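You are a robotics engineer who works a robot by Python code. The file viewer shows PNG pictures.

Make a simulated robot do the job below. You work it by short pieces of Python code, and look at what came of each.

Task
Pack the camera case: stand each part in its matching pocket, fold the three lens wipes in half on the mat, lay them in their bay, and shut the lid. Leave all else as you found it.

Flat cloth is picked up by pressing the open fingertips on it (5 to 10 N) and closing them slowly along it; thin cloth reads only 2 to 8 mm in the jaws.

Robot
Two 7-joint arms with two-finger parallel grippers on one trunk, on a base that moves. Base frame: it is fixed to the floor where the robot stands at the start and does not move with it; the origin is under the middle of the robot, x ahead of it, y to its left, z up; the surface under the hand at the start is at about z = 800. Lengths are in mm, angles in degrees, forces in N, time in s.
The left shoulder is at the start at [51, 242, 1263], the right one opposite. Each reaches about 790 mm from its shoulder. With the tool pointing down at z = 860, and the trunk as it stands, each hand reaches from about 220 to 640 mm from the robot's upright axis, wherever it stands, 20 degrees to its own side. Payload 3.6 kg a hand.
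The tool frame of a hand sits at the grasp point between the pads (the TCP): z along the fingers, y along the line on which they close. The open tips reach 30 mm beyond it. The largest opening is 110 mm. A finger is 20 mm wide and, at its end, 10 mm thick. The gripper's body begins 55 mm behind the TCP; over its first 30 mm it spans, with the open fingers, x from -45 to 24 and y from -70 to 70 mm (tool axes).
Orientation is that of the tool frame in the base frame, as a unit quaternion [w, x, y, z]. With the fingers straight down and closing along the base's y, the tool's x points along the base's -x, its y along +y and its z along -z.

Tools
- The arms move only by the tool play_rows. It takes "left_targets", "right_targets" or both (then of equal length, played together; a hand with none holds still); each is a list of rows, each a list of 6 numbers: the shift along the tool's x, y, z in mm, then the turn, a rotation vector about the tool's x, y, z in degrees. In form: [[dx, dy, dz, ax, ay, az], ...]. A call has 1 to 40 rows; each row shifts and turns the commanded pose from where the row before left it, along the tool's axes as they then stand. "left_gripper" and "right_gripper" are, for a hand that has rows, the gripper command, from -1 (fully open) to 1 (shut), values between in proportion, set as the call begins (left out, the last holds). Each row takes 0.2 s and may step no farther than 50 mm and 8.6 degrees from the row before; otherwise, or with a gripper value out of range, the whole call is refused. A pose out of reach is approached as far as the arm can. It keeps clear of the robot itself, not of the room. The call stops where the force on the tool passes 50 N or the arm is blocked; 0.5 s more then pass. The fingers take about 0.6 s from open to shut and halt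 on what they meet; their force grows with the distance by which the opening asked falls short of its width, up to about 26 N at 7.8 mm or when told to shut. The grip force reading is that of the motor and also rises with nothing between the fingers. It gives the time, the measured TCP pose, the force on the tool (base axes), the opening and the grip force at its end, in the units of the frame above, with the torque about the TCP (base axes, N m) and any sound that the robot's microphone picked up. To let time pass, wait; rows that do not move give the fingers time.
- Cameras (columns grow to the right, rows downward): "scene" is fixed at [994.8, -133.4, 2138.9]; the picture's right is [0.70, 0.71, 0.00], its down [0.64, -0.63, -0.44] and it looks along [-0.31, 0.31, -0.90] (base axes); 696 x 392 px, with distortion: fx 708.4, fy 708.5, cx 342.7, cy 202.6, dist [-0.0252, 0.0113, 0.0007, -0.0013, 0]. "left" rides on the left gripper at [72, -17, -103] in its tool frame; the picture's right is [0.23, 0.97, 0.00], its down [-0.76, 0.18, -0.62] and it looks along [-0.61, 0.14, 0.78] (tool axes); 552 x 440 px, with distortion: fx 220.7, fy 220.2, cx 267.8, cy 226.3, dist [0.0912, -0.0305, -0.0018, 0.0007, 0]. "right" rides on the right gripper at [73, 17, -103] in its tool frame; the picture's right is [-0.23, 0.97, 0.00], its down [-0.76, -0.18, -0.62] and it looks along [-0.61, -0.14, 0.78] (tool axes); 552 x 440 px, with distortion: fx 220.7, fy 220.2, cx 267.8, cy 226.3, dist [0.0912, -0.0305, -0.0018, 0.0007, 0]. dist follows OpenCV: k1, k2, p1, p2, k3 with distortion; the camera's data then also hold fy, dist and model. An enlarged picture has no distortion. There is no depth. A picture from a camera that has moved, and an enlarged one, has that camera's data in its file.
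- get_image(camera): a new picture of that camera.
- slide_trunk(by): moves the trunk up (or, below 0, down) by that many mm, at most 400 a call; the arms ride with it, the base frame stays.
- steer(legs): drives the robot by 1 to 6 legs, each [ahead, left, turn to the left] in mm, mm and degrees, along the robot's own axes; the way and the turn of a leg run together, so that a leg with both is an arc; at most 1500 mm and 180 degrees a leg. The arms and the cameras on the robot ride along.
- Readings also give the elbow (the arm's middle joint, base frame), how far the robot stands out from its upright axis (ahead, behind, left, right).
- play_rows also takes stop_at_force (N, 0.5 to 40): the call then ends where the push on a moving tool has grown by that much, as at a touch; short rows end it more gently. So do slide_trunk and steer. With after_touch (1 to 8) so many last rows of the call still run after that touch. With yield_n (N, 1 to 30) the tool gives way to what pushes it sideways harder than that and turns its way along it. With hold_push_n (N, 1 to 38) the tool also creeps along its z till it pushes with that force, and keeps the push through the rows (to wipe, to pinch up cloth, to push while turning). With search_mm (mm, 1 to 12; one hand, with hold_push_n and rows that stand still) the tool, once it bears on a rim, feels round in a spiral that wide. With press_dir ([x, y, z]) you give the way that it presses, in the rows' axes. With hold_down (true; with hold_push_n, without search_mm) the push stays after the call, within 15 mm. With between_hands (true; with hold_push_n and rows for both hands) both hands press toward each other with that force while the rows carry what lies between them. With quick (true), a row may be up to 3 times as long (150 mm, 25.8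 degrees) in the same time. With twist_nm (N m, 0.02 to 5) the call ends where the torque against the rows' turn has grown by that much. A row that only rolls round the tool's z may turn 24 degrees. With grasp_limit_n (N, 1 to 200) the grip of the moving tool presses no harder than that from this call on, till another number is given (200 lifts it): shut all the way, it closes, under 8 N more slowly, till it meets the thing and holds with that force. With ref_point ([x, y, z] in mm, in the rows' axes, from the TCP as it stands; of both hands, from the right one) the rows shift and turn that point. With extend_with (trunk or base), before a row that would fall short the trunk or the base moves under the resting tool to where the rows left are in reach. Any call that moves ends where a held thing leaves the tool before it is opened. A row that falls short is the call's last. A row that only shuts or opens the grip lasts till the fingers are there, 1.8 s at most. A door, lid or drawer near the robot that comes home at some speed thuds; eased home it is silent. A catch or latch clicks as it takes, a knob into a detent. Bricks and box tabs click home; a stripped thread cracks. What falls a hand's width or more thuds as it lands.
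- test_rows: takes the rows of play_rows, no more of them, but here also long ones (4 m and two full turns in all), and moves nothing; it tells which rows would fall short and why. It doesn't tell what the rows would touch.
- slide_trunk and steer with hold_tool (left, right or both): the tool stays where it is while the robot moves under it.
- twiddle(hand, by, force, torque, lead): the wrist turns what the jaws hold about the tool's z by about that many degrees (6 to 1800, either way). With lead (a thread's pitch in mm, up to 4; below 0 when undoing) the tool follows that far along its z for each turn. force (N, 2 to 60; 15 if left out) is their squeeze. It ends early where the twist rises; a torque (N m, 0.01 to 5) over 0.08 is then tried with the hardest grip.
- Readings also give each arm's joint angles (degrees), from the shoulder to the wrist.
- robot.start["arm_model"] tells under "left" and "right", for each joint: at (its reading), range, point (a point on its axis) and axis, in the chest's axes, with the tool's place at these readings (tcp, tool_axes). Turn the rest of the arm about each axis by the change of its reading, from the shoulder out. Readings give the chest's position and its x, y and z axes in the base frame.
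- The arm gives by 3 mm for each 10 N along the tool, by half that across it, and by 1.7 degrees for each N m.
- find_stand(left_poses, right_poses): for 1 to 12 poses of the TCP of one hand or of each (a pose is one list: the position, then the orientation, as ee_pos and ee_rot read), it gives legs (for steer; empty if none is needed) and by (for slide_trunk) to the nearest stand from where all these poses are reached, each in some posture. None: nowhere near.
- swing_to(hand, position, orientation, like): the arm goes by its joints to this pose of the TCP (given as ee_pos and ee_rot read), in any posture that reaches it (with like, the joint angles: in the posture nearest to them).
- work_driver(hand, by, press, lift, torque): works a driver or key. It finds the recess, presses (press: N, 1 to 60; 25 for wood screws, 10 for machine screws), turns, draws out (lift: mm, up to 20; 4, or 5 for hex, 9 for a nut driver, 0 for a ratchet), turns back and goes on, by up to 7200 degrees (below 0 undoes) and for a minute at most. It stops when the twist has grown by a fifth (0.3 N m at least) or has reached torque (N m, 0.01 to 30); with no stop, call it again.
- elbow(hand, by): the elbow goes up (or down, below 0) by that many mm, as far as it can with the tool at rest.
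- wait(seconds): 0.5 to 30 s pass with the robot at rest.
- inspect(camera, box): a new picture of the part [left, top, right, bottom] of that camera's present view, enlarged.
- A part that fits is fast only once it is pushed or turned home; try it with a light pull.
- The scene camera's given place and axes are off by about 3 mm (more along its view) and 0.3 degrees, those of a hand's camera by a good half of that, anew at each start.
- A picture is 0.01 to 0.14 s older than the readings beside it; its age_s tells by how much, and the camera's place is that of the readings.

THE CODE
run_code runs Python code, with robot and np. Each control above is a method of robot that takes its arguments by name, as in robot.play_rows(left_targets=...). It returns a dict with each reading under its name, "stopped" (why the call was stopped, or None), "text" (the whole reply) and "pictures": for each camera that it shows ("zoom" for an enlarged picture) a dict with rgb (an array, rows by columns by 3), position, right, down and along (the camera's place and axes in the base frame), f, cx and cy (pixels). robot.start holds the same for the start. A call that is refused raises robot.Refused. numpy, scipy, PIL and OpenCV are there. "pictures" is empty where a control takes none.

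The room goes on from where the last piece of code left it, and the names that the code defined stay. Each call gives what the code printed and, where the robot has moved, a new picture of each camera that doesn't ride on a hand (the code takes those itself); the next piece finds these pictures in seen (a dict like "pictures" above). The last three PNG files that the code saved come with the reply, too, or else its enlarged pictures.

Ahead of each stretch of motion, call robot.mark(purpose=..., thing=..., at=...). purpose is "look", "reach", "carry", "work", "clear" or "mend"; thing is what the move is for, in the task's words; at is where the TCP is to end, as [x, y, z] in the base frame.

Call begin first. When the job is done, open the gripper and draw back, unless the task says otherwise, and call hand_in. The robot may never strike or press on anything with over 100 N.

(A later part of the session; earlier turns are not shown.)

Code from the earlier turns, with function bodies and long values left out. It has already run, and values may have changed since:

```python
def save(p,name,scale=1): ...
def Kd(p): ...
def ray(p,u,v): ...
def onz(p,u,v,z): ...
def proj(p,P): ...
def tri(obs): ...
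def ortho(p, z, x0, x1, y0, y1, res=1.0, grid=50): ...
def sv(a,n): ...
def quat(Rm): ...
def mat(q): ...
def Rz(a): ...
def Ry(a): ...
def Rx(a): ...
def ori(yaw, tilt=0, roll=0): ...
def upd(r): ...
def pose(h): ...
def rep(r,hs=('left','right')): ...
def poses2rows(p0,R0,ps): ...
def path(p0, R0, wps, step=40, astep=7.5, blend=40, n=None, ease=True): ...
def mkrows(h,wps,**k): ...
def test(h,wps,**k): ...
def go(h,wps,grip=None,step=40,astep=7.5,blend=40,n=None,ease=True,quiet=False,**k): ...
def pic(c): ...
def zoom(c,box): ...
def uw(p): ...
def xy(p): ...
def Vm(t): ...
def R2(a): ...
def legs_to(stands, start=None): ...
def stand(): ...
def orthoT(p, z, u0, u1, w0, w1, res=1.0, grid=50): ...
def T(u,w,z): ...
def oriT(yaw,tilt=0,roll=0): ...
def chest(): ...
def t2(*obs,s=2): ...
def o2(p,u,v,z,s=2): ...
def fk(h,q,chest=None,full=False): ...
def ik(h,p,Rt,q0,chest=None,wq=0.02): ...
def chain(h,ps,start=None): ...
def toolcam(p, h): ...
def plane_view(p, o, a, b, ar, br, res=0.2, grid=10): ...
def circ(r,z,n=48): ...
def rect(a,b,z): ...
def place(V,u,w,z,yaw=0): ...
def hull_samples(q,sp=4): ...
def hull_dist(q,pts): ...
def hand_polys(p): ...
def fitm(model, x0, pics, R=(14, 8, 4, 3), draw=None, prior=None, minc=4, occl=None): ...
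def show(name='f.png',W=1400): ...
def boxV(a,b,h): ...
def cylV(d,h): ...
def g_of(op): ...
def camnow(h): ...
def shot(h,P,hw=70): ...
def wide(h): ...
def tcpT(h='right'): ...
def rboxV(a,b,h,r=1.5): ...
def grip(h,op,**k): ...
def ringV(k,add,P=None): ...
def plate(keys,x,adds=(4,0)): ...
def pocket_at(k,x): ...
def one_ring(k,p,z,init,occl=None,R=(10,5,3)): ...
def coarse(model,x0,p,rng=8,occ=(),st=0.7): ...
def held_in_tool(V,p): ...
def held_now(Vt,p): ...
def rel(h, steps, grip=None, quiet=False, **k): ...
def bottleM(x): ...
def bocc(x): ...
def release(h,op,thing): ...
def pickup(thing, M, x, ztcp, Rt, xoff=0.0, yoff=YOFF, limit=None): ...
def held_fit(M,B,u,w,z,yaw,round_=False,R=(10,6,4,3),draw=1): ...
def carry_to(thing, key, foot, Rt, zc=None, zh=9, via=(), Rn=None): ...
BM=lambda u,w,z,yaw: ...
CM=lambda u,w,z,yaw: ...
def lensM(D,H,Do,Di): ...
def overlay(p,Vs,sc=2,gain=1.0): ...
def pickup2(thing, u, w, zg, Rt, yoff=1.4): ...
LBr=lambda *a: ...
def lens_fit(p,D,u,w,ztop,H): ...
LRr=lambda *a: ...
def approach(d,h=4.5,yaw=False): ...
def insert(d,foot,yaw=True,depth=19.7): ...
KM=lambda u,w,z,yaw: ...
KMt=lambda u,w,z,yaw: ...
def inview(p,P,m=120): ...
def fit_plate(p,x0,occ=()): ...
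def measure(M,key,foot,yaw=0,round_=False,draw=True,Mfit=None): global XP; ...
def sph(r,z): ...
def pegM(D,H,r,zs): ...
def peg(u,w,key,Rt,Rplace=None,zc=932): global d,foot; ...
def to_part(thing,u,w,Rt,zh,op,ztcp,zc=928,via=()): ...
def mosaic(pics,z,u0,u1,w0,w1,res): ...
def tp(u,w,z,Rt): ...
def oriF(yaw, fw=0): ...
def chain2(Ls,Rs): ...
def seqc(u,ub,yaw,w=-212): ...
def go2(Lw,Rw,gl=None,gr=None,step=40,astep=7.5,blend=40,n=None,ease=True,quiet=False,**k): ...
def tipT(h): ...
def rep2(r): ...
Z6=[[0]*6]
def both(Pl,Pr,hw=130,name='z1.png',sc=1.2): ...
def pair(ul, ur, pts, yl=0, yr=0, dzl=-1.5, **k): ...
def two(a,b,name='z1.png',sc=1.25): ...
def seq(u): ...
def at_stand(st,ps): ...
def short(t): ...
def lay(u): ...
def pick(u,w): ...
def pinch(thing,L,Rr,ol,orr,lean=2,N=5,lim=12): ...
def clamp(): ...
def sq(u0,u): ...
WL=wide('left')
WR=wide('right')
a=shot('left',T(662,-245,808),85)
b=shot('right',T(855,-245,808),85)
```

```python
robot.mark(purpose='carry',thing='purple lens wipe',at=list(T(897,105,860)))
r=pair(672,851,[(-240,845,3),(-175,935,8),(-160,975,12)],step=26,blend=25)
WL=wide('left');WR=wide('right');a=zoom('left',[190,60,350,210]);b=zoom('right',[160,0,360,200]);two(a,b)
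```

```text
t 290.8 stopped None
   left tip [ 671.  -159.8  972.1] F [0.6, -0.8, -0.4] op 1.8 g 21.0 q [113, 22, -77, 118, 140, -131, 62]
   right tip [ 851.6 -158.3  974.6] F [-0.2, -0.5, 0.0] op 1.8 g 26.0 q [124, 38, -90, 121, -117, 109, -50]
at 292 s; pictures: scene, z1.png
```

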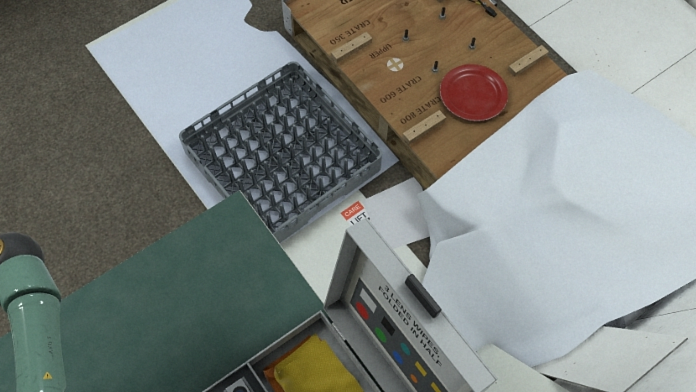

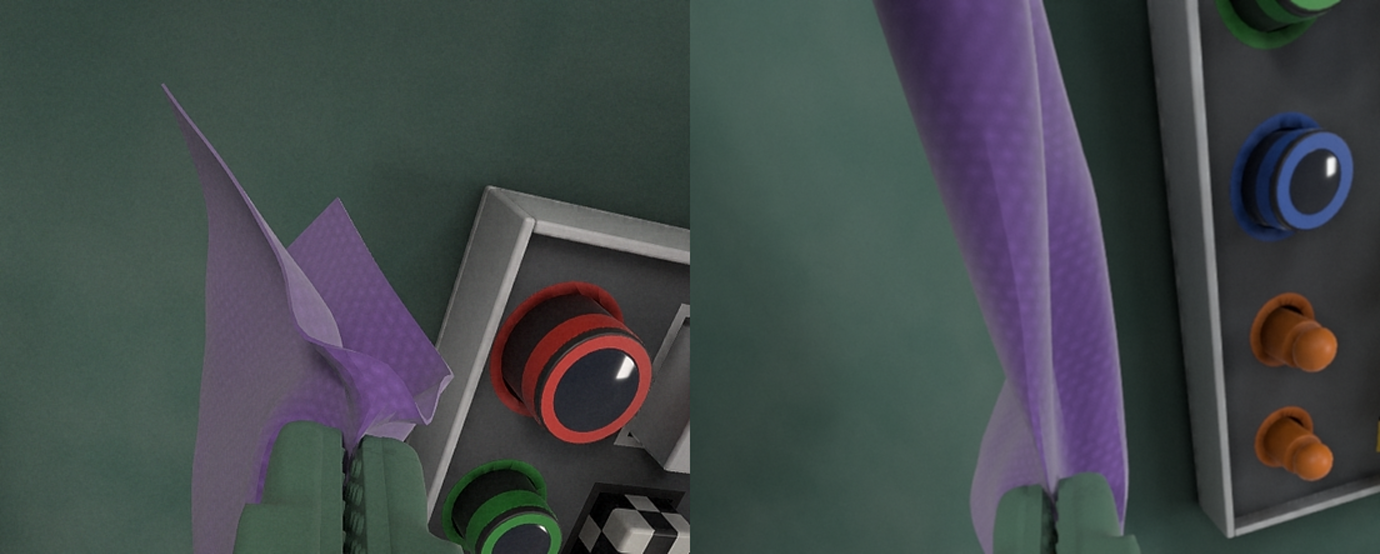

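```python
pts=[(-130,1032,18),(70,1032,28),(200,1014,50),(242,990,55)]
ul=[680,715,715,715];ur=[860,895,895,895]
t=chain2([tp(u,a[0],a[1],oriF(0,a[2])) for u,a in zip(ul,pts)],[tp(u,a[0],a[1],oriF(0,a[2])) for u,a in zip(ur,pts)]);print(short(t))
if t.startswith('every'):
    r=pair(ul,ur,pts,step=32,blend=50)
    WL=wide('left');WR=wide('right');two(WL,WR,'z1.png',1.25)
    ZS=zoom('scene',[300,260,450,392]);save(ZS,'z3.png',1.3)
```

```text
ok
t 295.5 stopped None
   left tip [715.9 241.2 988.7] F [2.1, -1.3, -0.1] op 1.8 g 20.0 q [102, -4, -68, 36, 49, -73, -18]
   right tip [896.8 241.  989.7] F [-1.9, -1.1, 2.3] op 1.8 g 26.7 q [107, 8, -86, 37, -132, 52, -72]
at 296 s; pictures: scene, z1.png, z3.png
```

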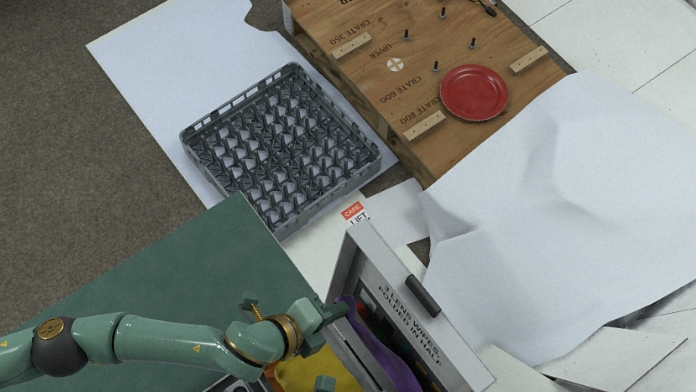

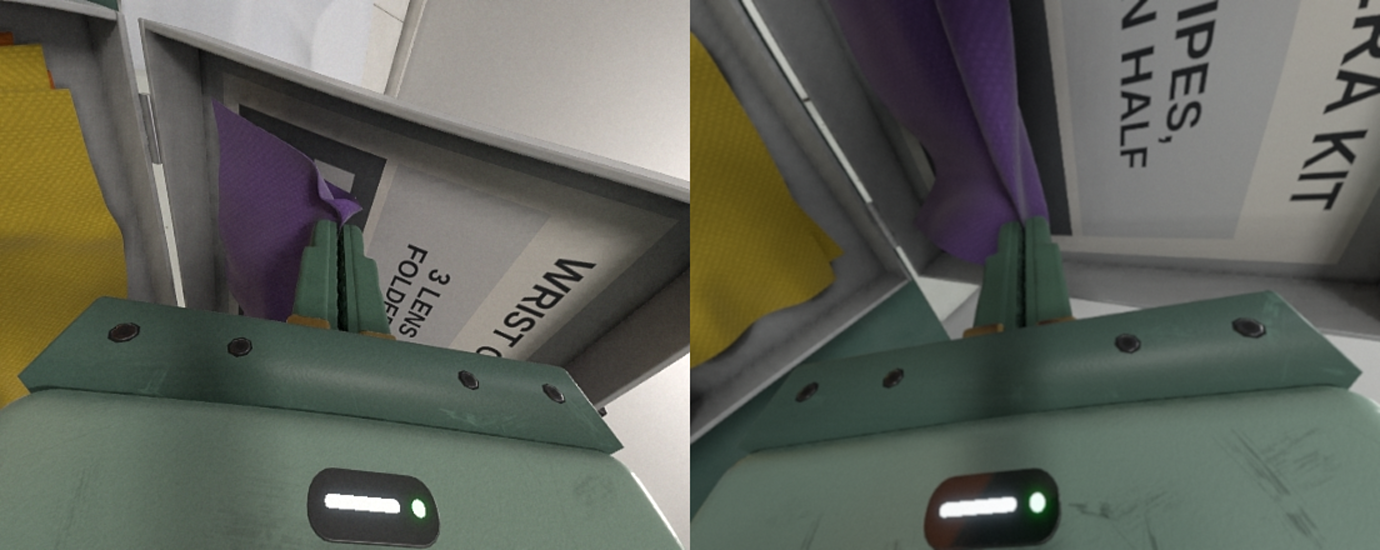

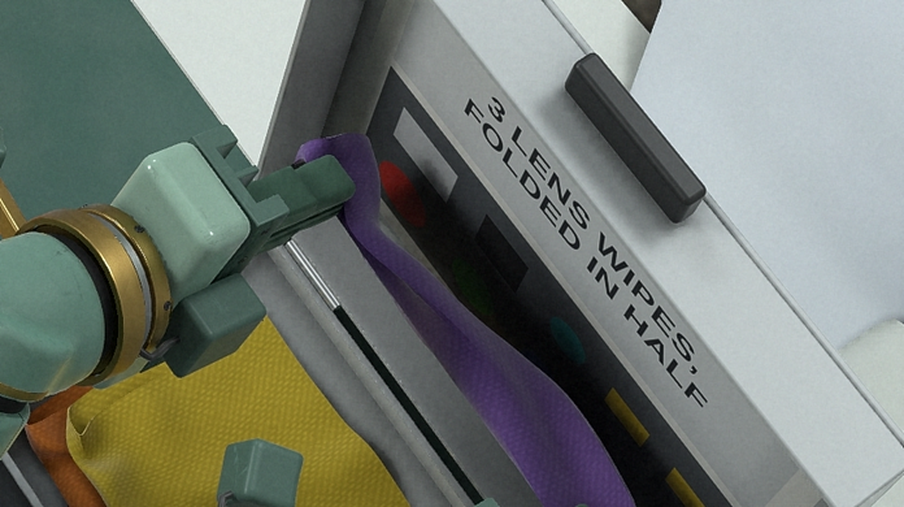

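```python
r=pair(717,893,[(240,950,54),(214,922,48),(162,876,31),(107,835,14)],step=18,blend=25)
WL=wide('left');WR=wide('right');two(WL,WR,'z2.png',1)
a=zoom('left',[240,110,420,280]);b=zoom('right',[190,0,420,220]);two(a,b)
```

```text
t 299.3 stopped None
   left tip [716.8 107.7 833.1] F [0.4, -1.1, -0.1] op 1.8 g 20.1 q [91, -5, -57, 39, 79, -109, -11]
   right tip [891.6 107.1 834.3] F [0.3, -0.6, 0.1] op 1.8 g 26.1 q [104, 10, -95, 43, -118, 87, -89]
at 299 s; pictures: scene, z2.png, z1.png
```

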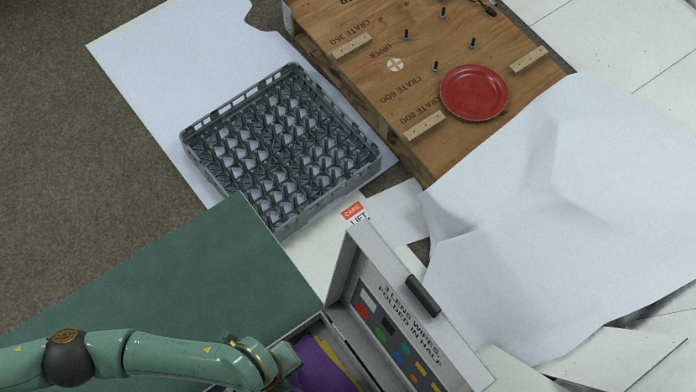

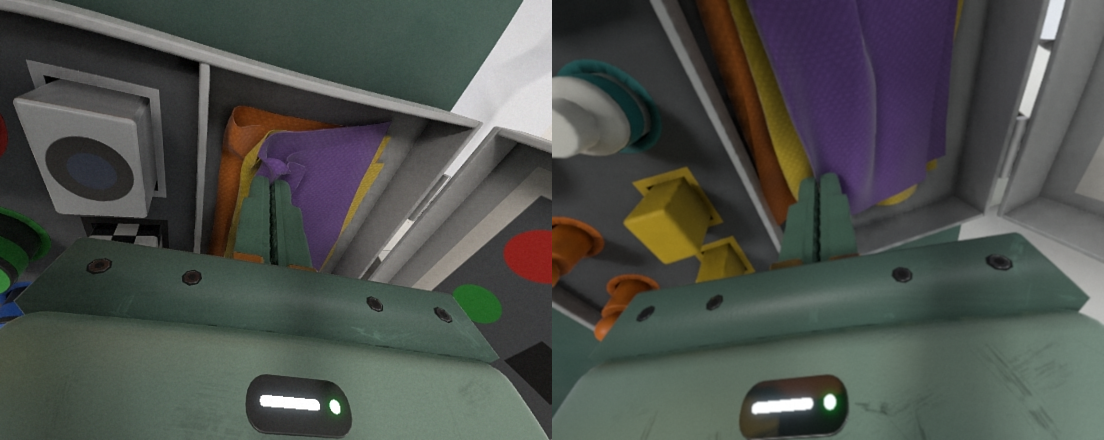

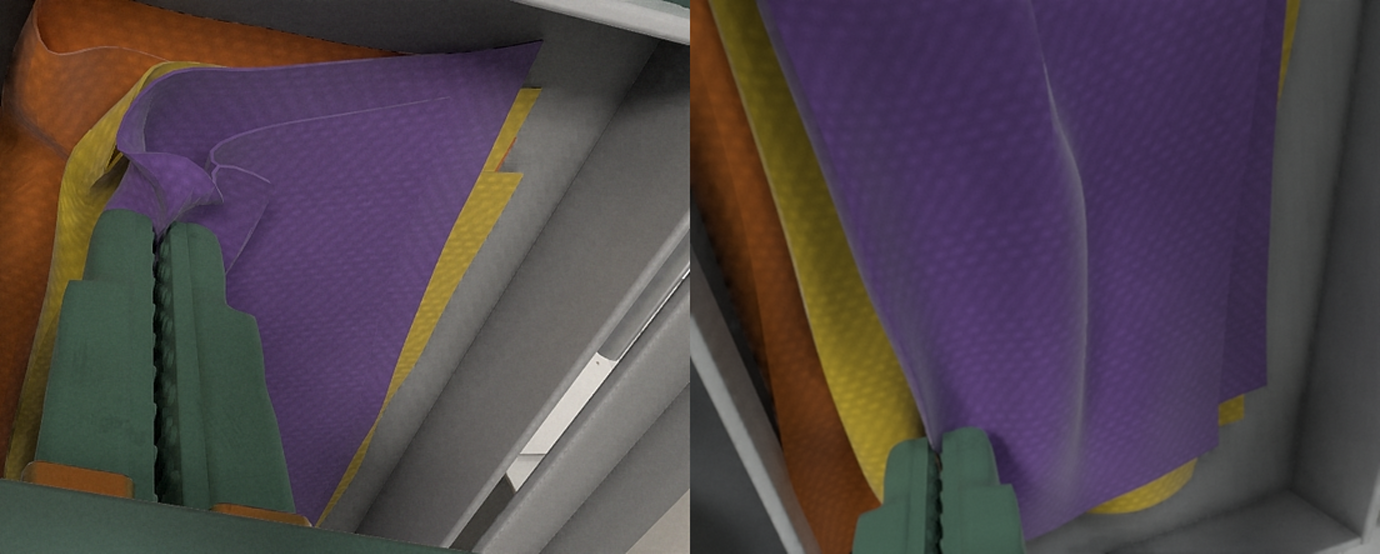

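```python
robot.mark(purpose='clear',thing='purple lens wipe',at=list(T(895,90,960)))
r=upd(robot.play_rows(left_targets=Z6*3,right_targets=Z6*3,left_gripper=g_of(18),right_gripper=g_of(18)))
r=pair(716,895,[(101,858,14),(95,930,18)],step=32,blend=20)
WL=wide('left');WR=wide('right');a=zoom('left',[180,70,380,230]);b=zoom('right',[130,0,420,230]);two(a,b,'z1.png',1.25)
sv(np.concatenate([orthoT(WL,815,640,900,40,260,0.4,20),orthoT(WR,819,740,1000,40,260,0.4,20)],1),'z2.png')
```

```text
t 302.3 stopped None
   left tip [716.   95.5 928.5] F [0.3, -1.3, -0.6] op 18.0 g 0.1 q [95, -1, -53, 54, 88, -126, 3]
   right tip [894.1  94.8 930. ] F [-0.1, -0.5, 0.7] op 18.0 g 0.1 q [114, 17, -95, 57, -119, 92, -85]
at 302 s; pictures: scene, z1.png, z2.png
```

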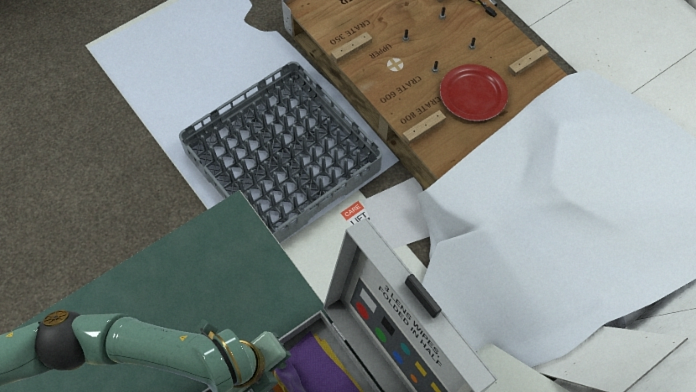

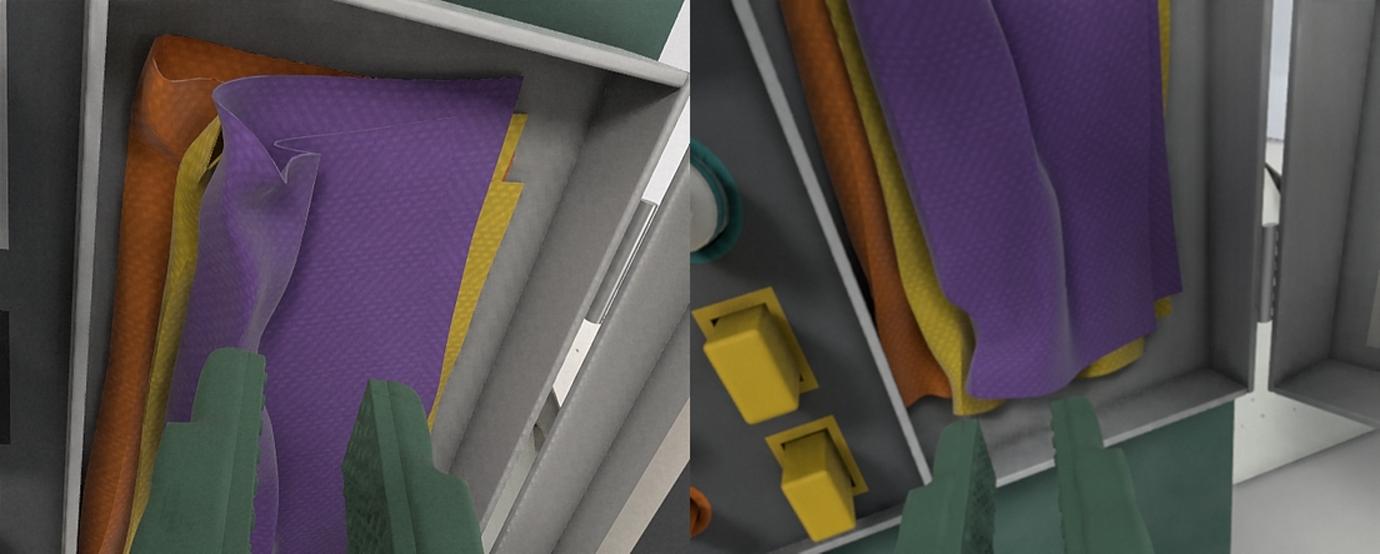

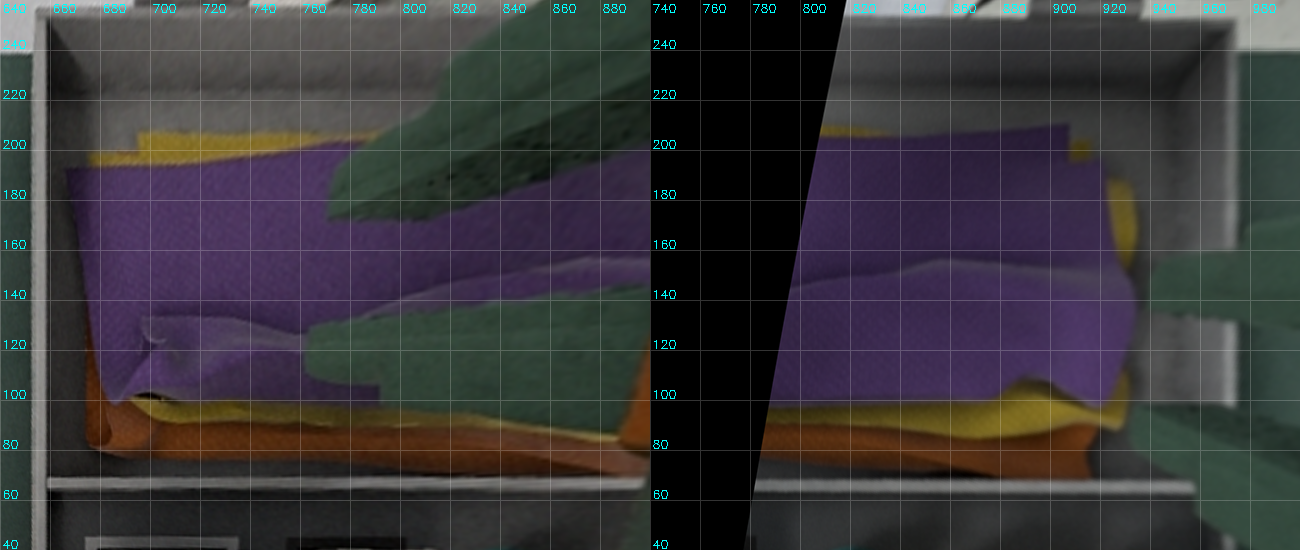

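```python
a=zoom('left',[205,75,305,185]);b=zoom('right',[205,40,335,190]);two(a,b)
ZS=zoom('scene',[260,310,370,392]);save(ZS,'z3.png',1.5)
print(uw(a['position']),uw(b['position']))
```

```text
[ 642.71700745   37.84518898 1050.1       ] [ 821.3462769    68.29636459 1062.        ]
at 302 s; pictures: z1.png, z3.png
```

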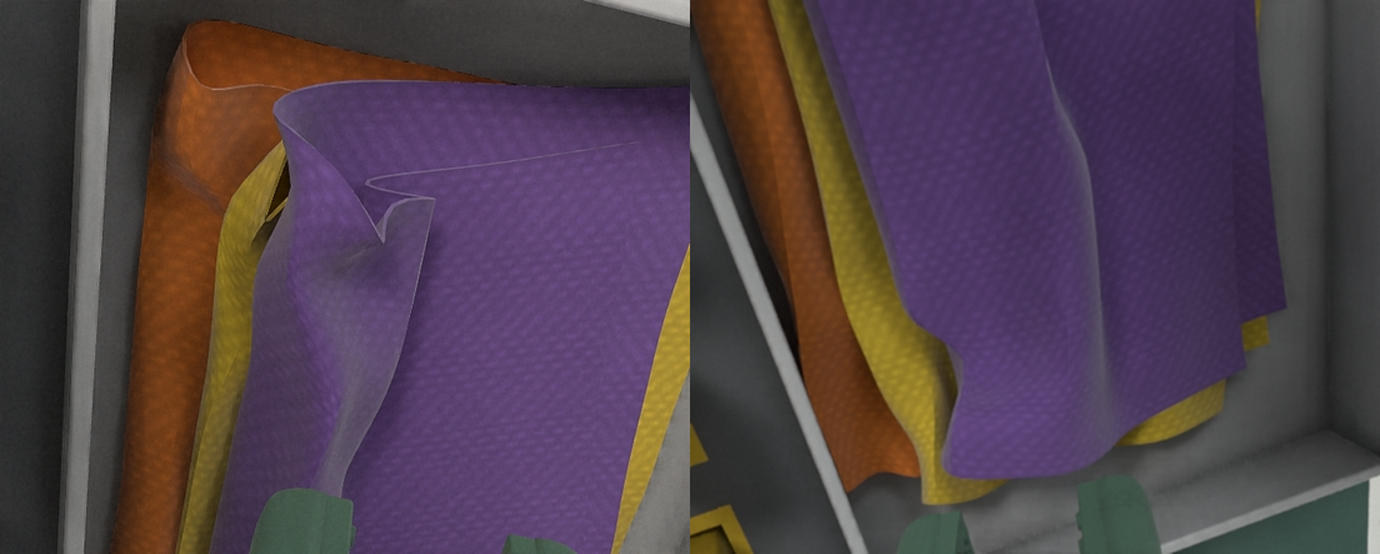

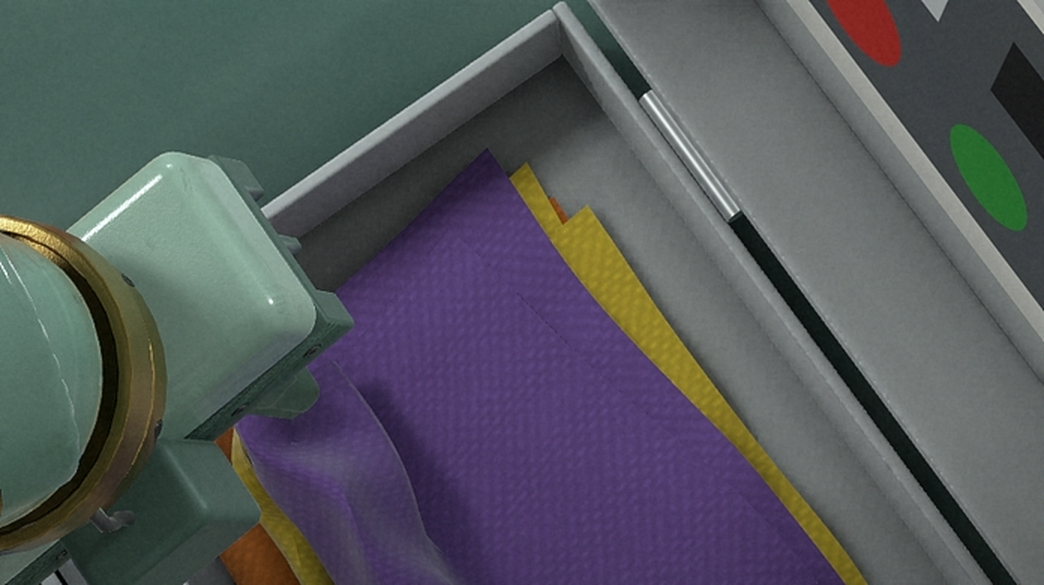

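```python
S=robot.get_image(camera='scene')['pictures']['scene']
from PIL import Image
Image.fromarray(S['rgb']).resize((1392,784),Image.LANCZOS).save('s.png')
Lp=robot.get_image(camera='left')['pictures']['left']
Rp=robot.get_image(camera='right')['pictures']['right']
Image.fromarray(np.hstack([Lp['rgb'],Rp['rgb']])).resize((1656,660),Image.LANCZOS).save('lr.png')
```

```text
at 302 s; pictures: s.png, lr.png
```

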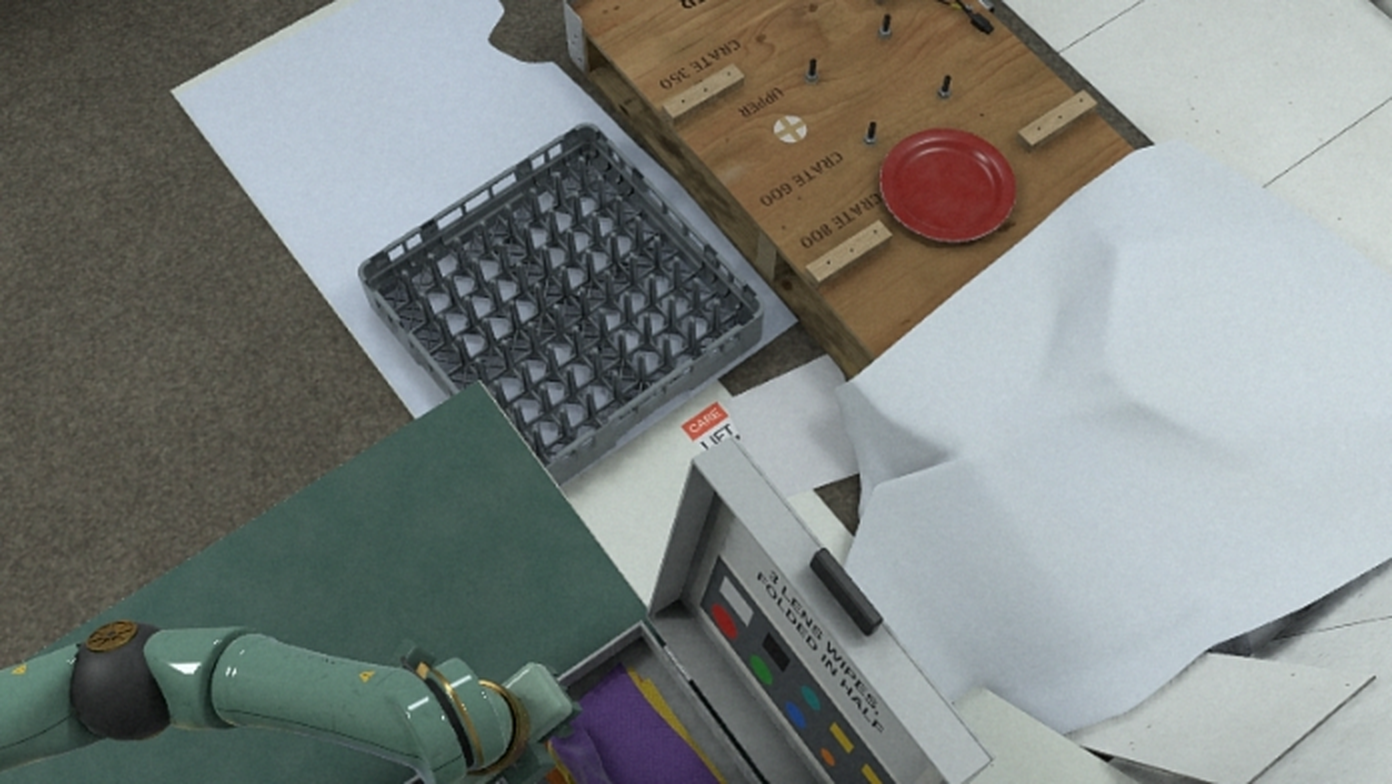

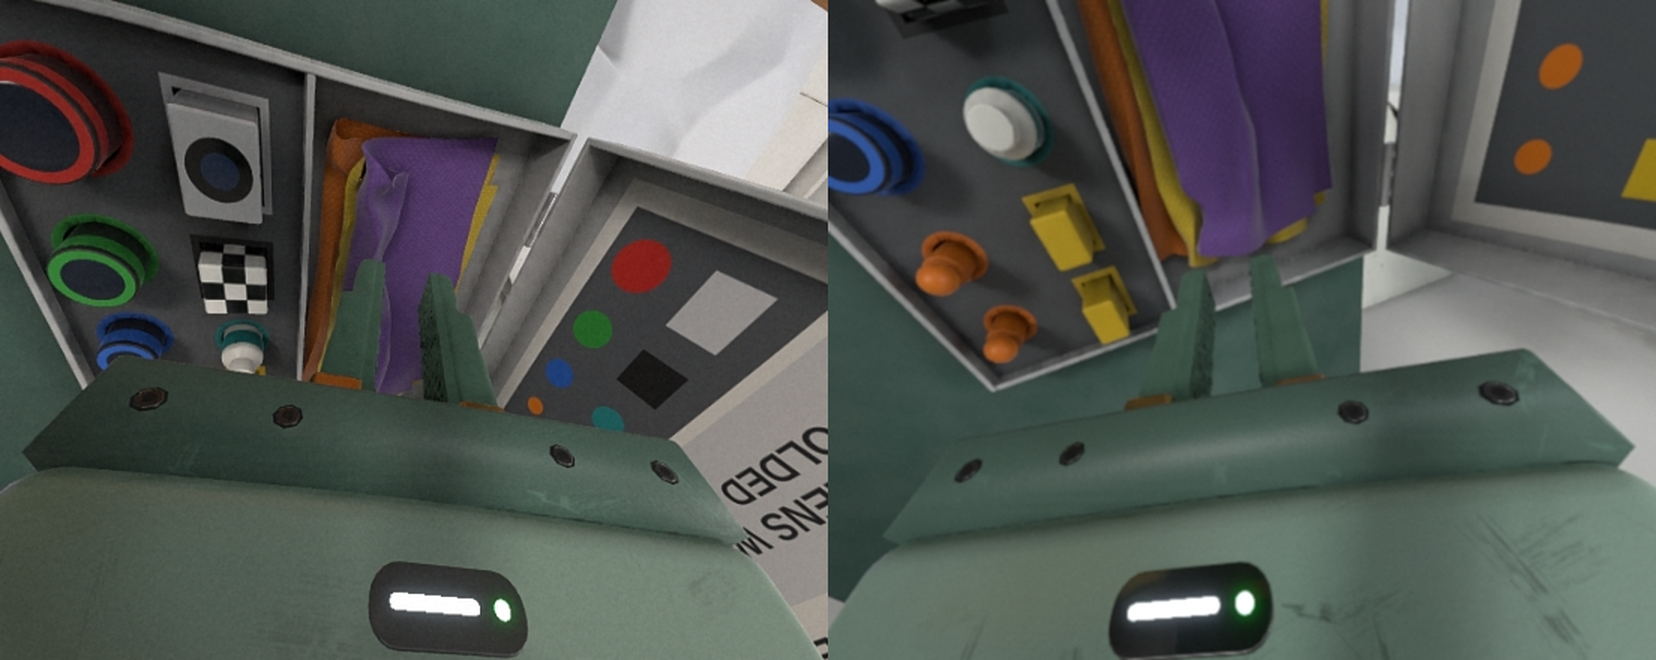

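```python
a=robot.inspect(camera='left',box=[180,60,380,270])['pictures']['zoom']
b=robot.inspect(camera='right',box=[160,0,380,200])['pictures']['zoom']
c=robot.inspect(camera='scene',box=[250,310,390,392])['pictures']['zoom']
Za,Zb,Zc=a,b,c
for n,p in (('a.png',a),('b.png',b),('c.png',c)):
    print(p['rgb'].shape)
    im=Image.fromarray(p['rgb']); im=im.resize((im.width*2,im.height*2),Image.LANCZOS); im.save(n)
```

```text
(443, 552, 3)
(443, 552, 3)
(390, 696, 3)
at 302 s; pictures: a.png, b.png, c.png
```

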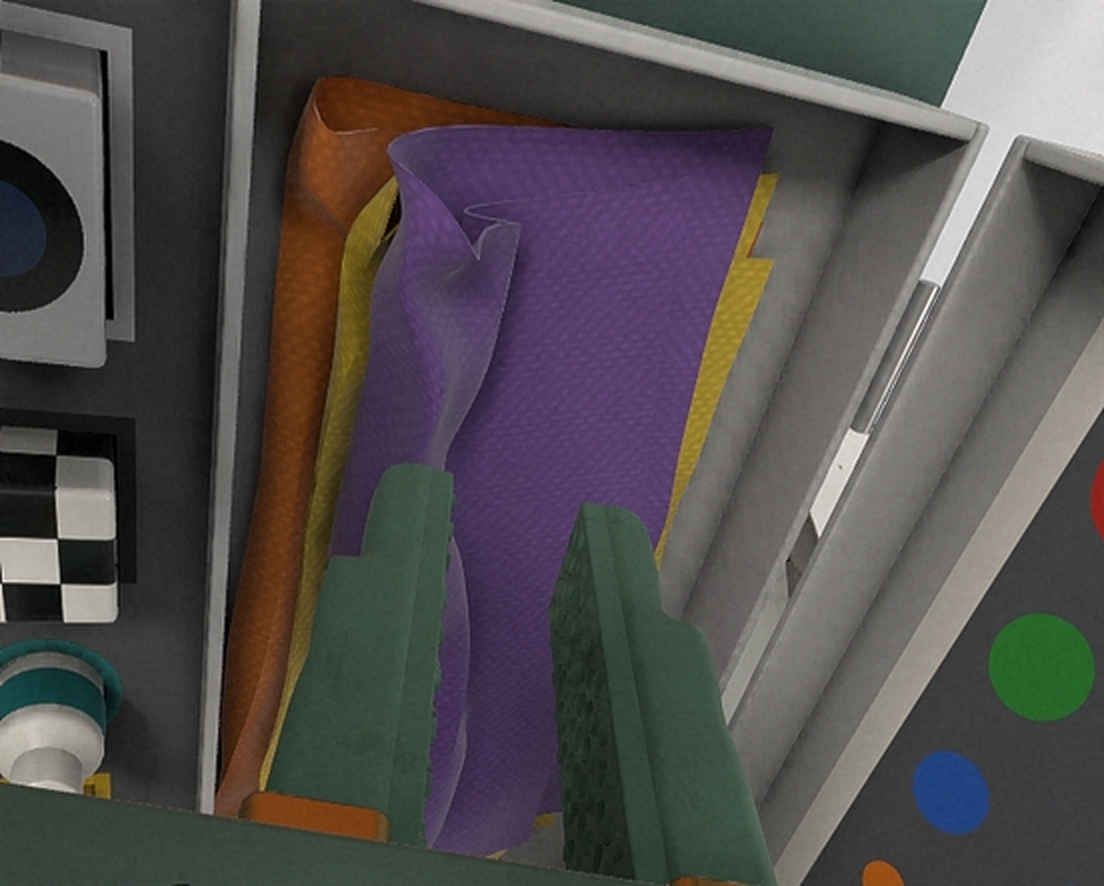

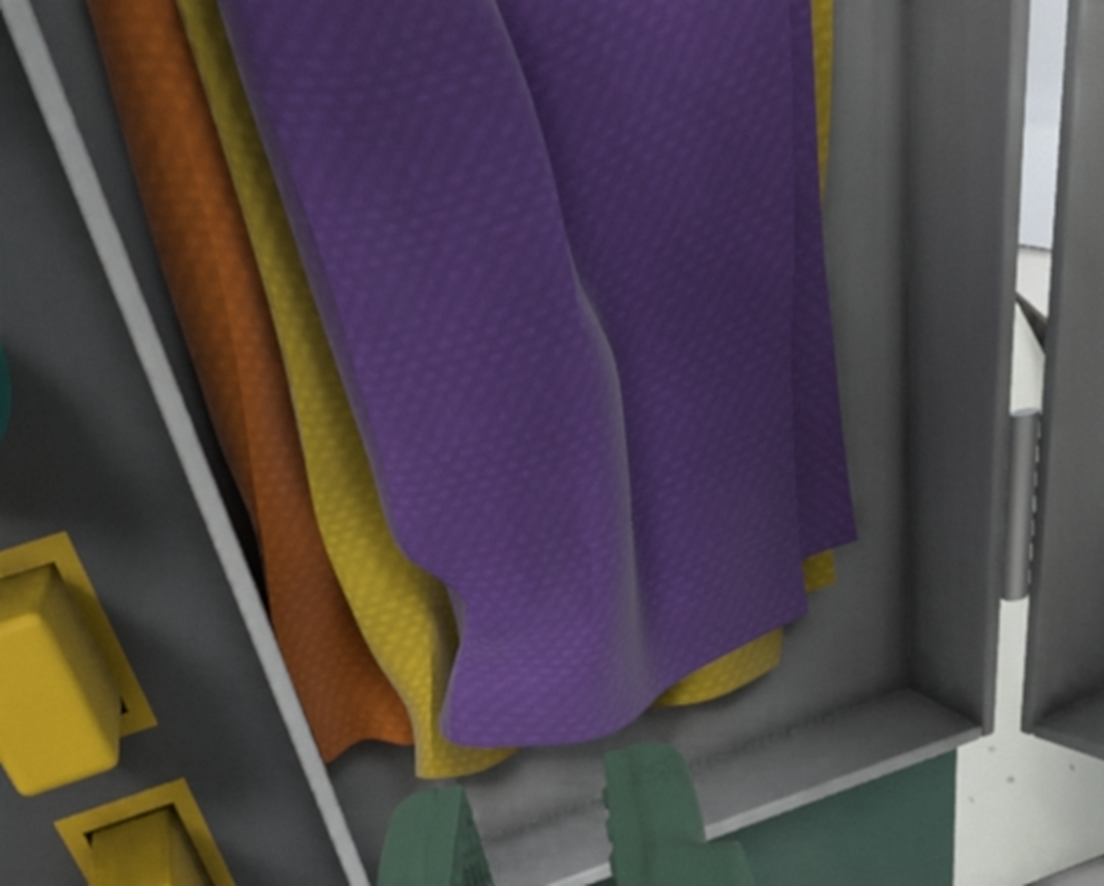

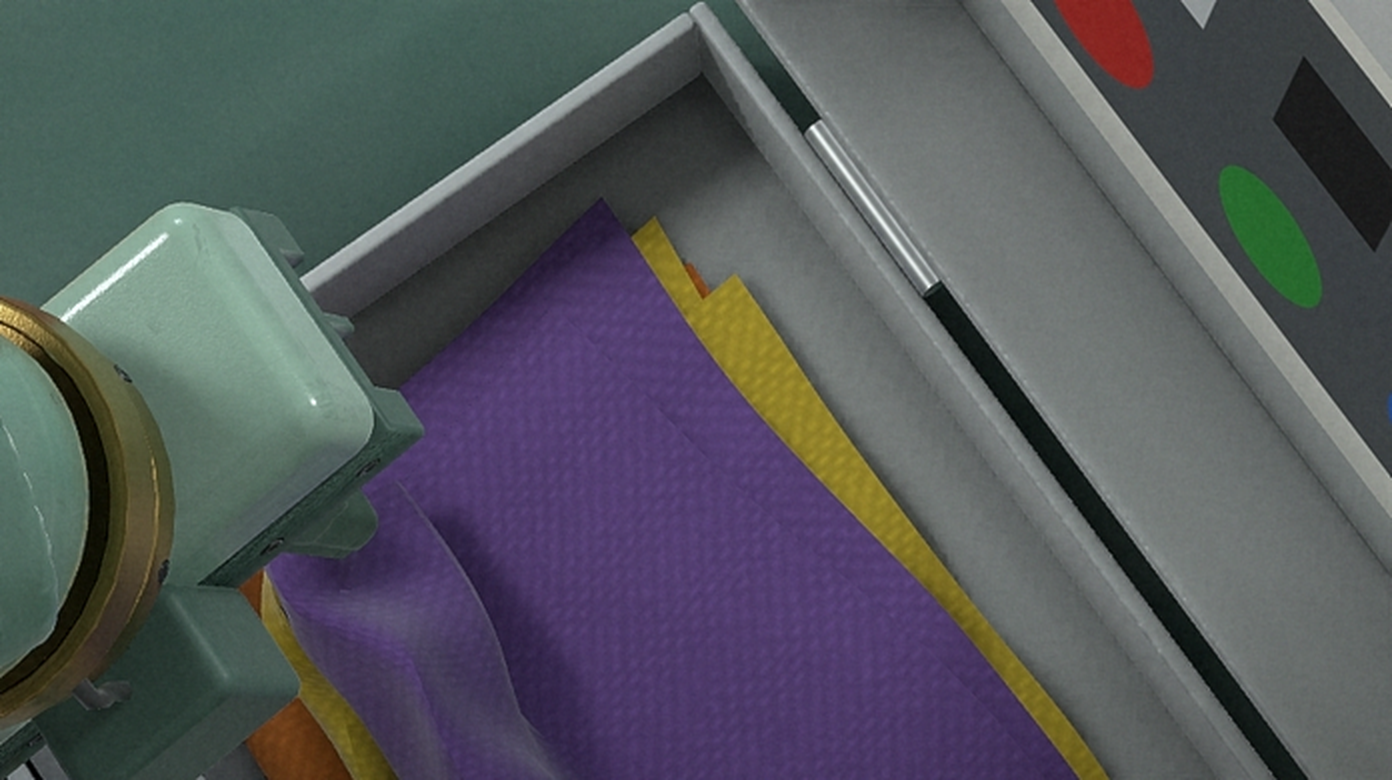

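```python
import dis,types
for nm,oa,oc in (('purple BL',(771,129),(602,199)),('yel1',(778,175),(655,217)),('yel2',(772,261),(737,276)),('apex',(520,225),(398,481)),('wall corner',(985,124),(700,6))):
    print(nm, t2((Za,*oa),(Zc,*oc),s=2))
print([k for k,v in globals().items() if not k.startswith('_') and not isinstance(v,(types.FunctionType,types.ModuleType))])
A=orthoT(Lp,826,640,980,50,250,res=3.0,grid=20) if False else None
```

```text
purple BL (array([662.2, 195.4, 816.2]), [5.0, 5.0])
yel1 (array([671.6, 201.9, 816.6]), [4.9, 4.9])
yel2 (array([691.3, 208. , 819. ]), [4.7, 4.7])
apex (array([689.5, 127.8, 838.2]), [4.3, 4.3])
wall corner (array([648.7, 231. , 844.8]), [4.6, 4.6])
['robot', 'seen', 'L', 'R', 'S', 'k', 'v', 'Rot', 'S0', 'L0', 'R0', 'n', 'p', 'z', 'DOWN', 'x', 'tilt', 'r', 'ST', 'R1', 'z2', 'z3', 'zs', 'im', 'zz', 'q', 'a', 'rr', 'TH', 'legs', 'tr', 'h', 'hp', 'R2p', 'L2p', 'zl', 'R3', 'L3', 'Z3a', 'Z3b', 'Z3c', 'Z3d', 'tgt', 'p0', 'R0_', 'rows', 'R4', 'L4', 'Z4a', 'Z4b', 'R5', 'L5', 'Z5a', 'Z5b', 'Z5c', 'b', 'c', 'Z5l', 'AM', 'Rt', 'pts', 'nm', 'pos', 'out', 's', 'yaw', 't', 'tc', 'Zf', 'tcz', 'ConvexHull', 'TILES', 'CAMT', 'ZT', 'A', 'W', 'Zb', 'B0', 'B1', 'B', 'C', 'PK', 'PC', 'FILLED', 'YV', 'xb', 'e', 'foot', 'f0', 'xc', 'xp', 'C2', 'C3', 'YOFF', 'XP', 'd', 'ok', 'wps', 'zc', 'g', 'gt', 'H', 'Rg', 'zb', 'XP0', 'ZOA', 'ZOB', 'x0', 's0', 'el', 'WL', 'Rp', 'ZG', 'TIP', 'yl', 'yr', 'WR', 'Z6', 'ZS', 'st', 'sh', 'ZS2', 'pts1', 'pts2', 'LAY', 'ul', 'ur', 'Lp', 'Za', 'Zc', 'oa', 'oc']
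at 302 s; pictures: none, as the robot has not moved
```

```python
A=orthoT(Lp,828,640,980,50,250,res=0.33,grid=20)
B=orthoT(Rp,828,640,980,50,250,res=0.33,grid=20)
print(type(A), getattr(A,'shape',None))
sv(A,'a.png'); sv(B,'b.png')
print(tipT('left'),tipT('right'))
```

```text
<class 'numpy.ndarray'> (607, 1031, 3)
[716.   95.5 928.5] [894.1  94.8 930. ]
at 302 s; pictures: a.png, b.png
```

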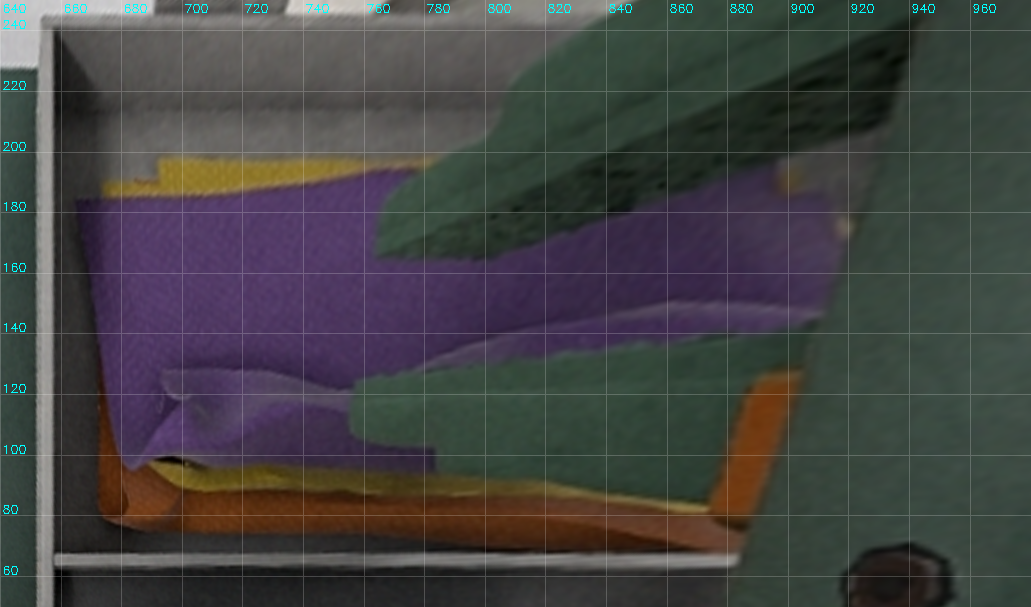

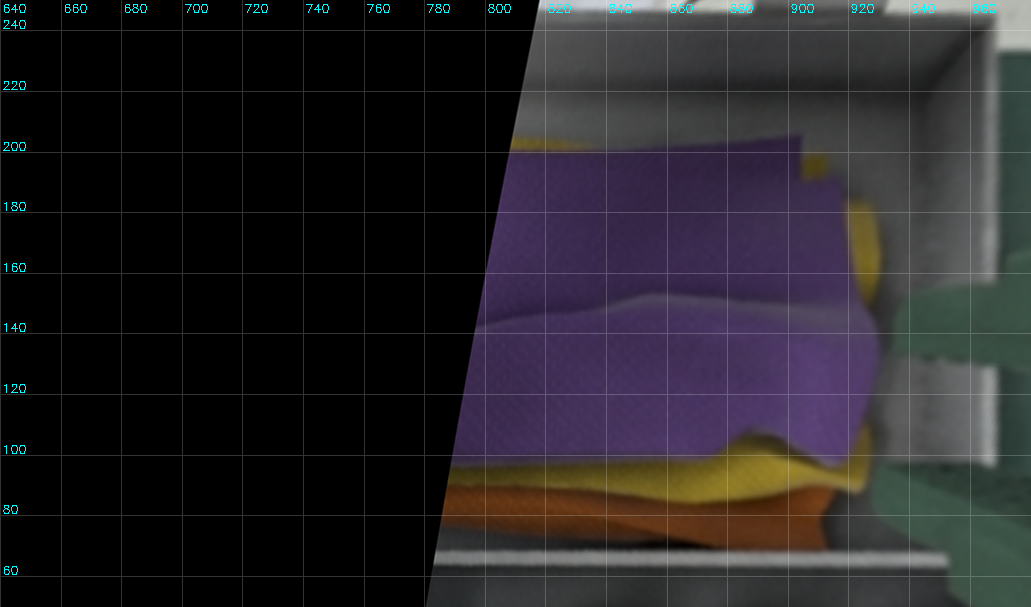

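```python
Rb=oriF(0,7); Ru=oriF(0,14)
Lw=[tp(714,124,868,Rb),tp(714,124,826,Rb)]
Rw=[tp(886,146,870,Rb),tp(886,146,827.5,Rb)]
Lw2=[tp(714,99,827,Rb),tp(716,95,850,Rb),tp(716,95,925,Ru)]
Rw2=[tp(886,116,828,Rb),tp(888,110,852,Rb),tp(892,100,927,Ru)]
print(chain2(Lw+Lw2,Rw+Rw2))
```

```text
left hand would fall short: row 1, 2 (row 1: the arm is stretched; short by 19.0 mm and 3.0 degrees; another posture of the arm reaches the last pose; with extend_with the robot looks for a place from which the rows are in reach)
right hand would fall short: row 1, 2, 3, 4 (row 1: the arm is stretched; short by 38.0 mm and 5.0 degrees; another posture of the arm reaches the last pose; with extend_with the robot looks for a place from which the rows are in reach)
at 302 s; pictures: scene
```

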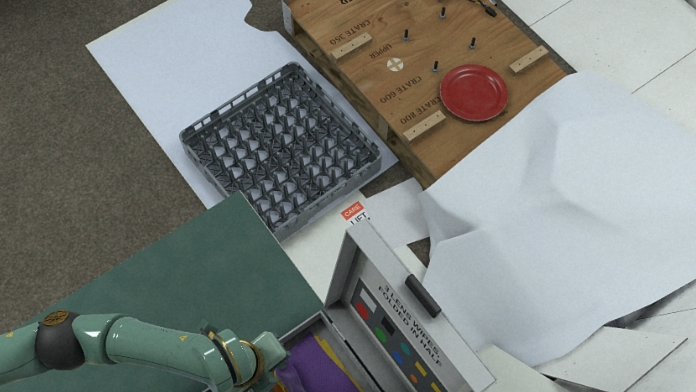

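```python
for ll,lr in ((14,20),(16,22),(18,25)):
    Rl=oriF(0,ll); Rr_=oriF(0,lr)
    Lw=[tp(714,123,862,Rl),tp(714,123,826.5,Rl)]
    Rw=[tp(884,143,866,Rr_),tp(884,143,829,Rr_)]
    Lw2=[tp(714,96,827.5,Rl),tp(716,92,852,Rl),tp(716,95,925,Rl)]
    Rw2=[tp(884,110,829,Rr_),tp(886,104,854,Rr_),tp(890,100,927,Rr_)]
    print(ll,lr,chain2(Lw+Lw2,Rw+Rw2))
```

```text
14 20 every row is in reach
16 22 every row is in reach
18 25 every row is in reach
at 302 s; pictures: scene
```

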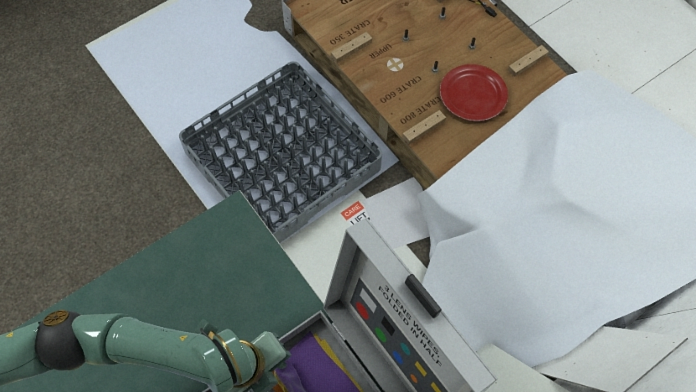

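```python
Rl=oriF(0,15); Rr_=oriF(0,21)
Lw=[tp(714,122,862,Rl),tp(714,122,826.5,Rl)]
Rw=[tp(884,143,866,Rr_),tp(884,143,829,Rr_)]
robot.mark(purpose='reach',thing='purple lens wipe',at=list(map(float,Rw[-1][0])))
r=go2(Lw,Rw,gl=g_of(3),gr=g_of(3),step=25,blend=20)
a=robot.inspect(camera='left',box=[180,110,380,270])['pictures']['zoom']
b=robot.inspect(camera='right',box=[180,110,380,270])['pictures']['zoom']
two(a,b,'z1.png',1.4)
print(tipT('left'),tipT('right'))
```

```text
t 303.9 stopped None
   left tip [713.5 120.7 826. ] F [0.1, -0.9, -0.3] op 3.6 g 0.2 q [92, -7, -56, 33, 75, -103, -17]
   right tip [884.2 143.1 828.8] F [-0.1, -0.7, 0.7] op 3.3 g 0.2 q [102, 4, -94, 32, -118, 78, -90]
[713.5 120.7 826. ] [884.2 143.1 828.8]
at 304 s; pictures: scene, z1.png
```

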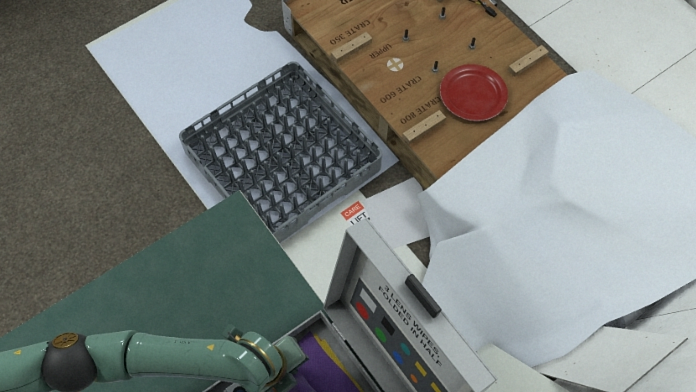

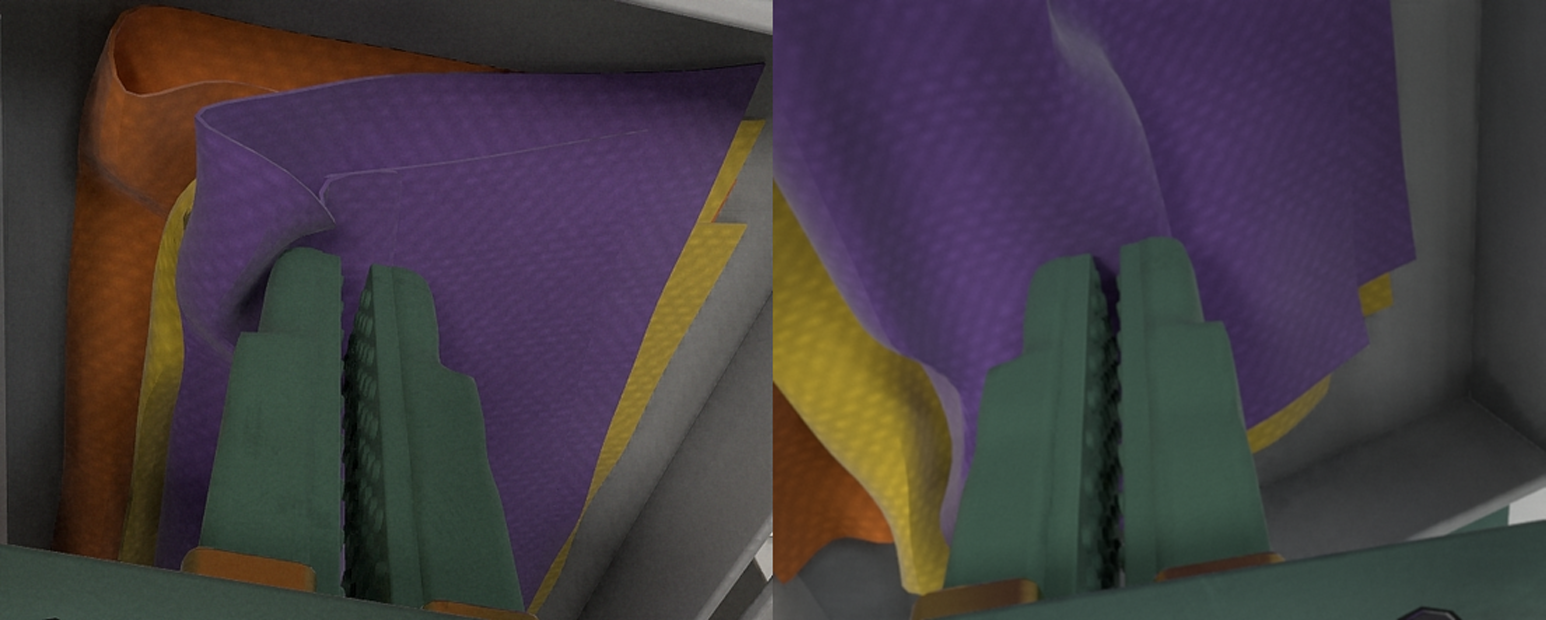

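```python
Lw2=[tp(714,96,827,Rl)]
Rw2=[tp(884,112,829,Rr_)]
robot.mark(purpose='work',thing='purple lens wipe',at=list(map(float,Rw2[-1][0])))
r=go2(Lw2,Rw2,step=8)
a=robot.inspect(camera='left',box=[180,90,420,270])['pictures']['zoom']
b=robot.inspect(camera='right',box=[180,90,420,270])['pictures']['zoom']
two(a,b,'z1.png',1.4)
```

```text
t 305.3 stopped None
   left tip [714.   96.5 827.6] F [0.1, -1.1, -0.4] op 3.6 g 0.0 q [88, -1, -57, 49, 80, -112, -6]
   right tip [884.9 112.1 828.9] F [0.2, -0.6, 0.6] op 3.3 g 0.1 q [102, 15, -93, 55, -124, 79, -78]
at 305 s; pictures: scene, z1.png
```

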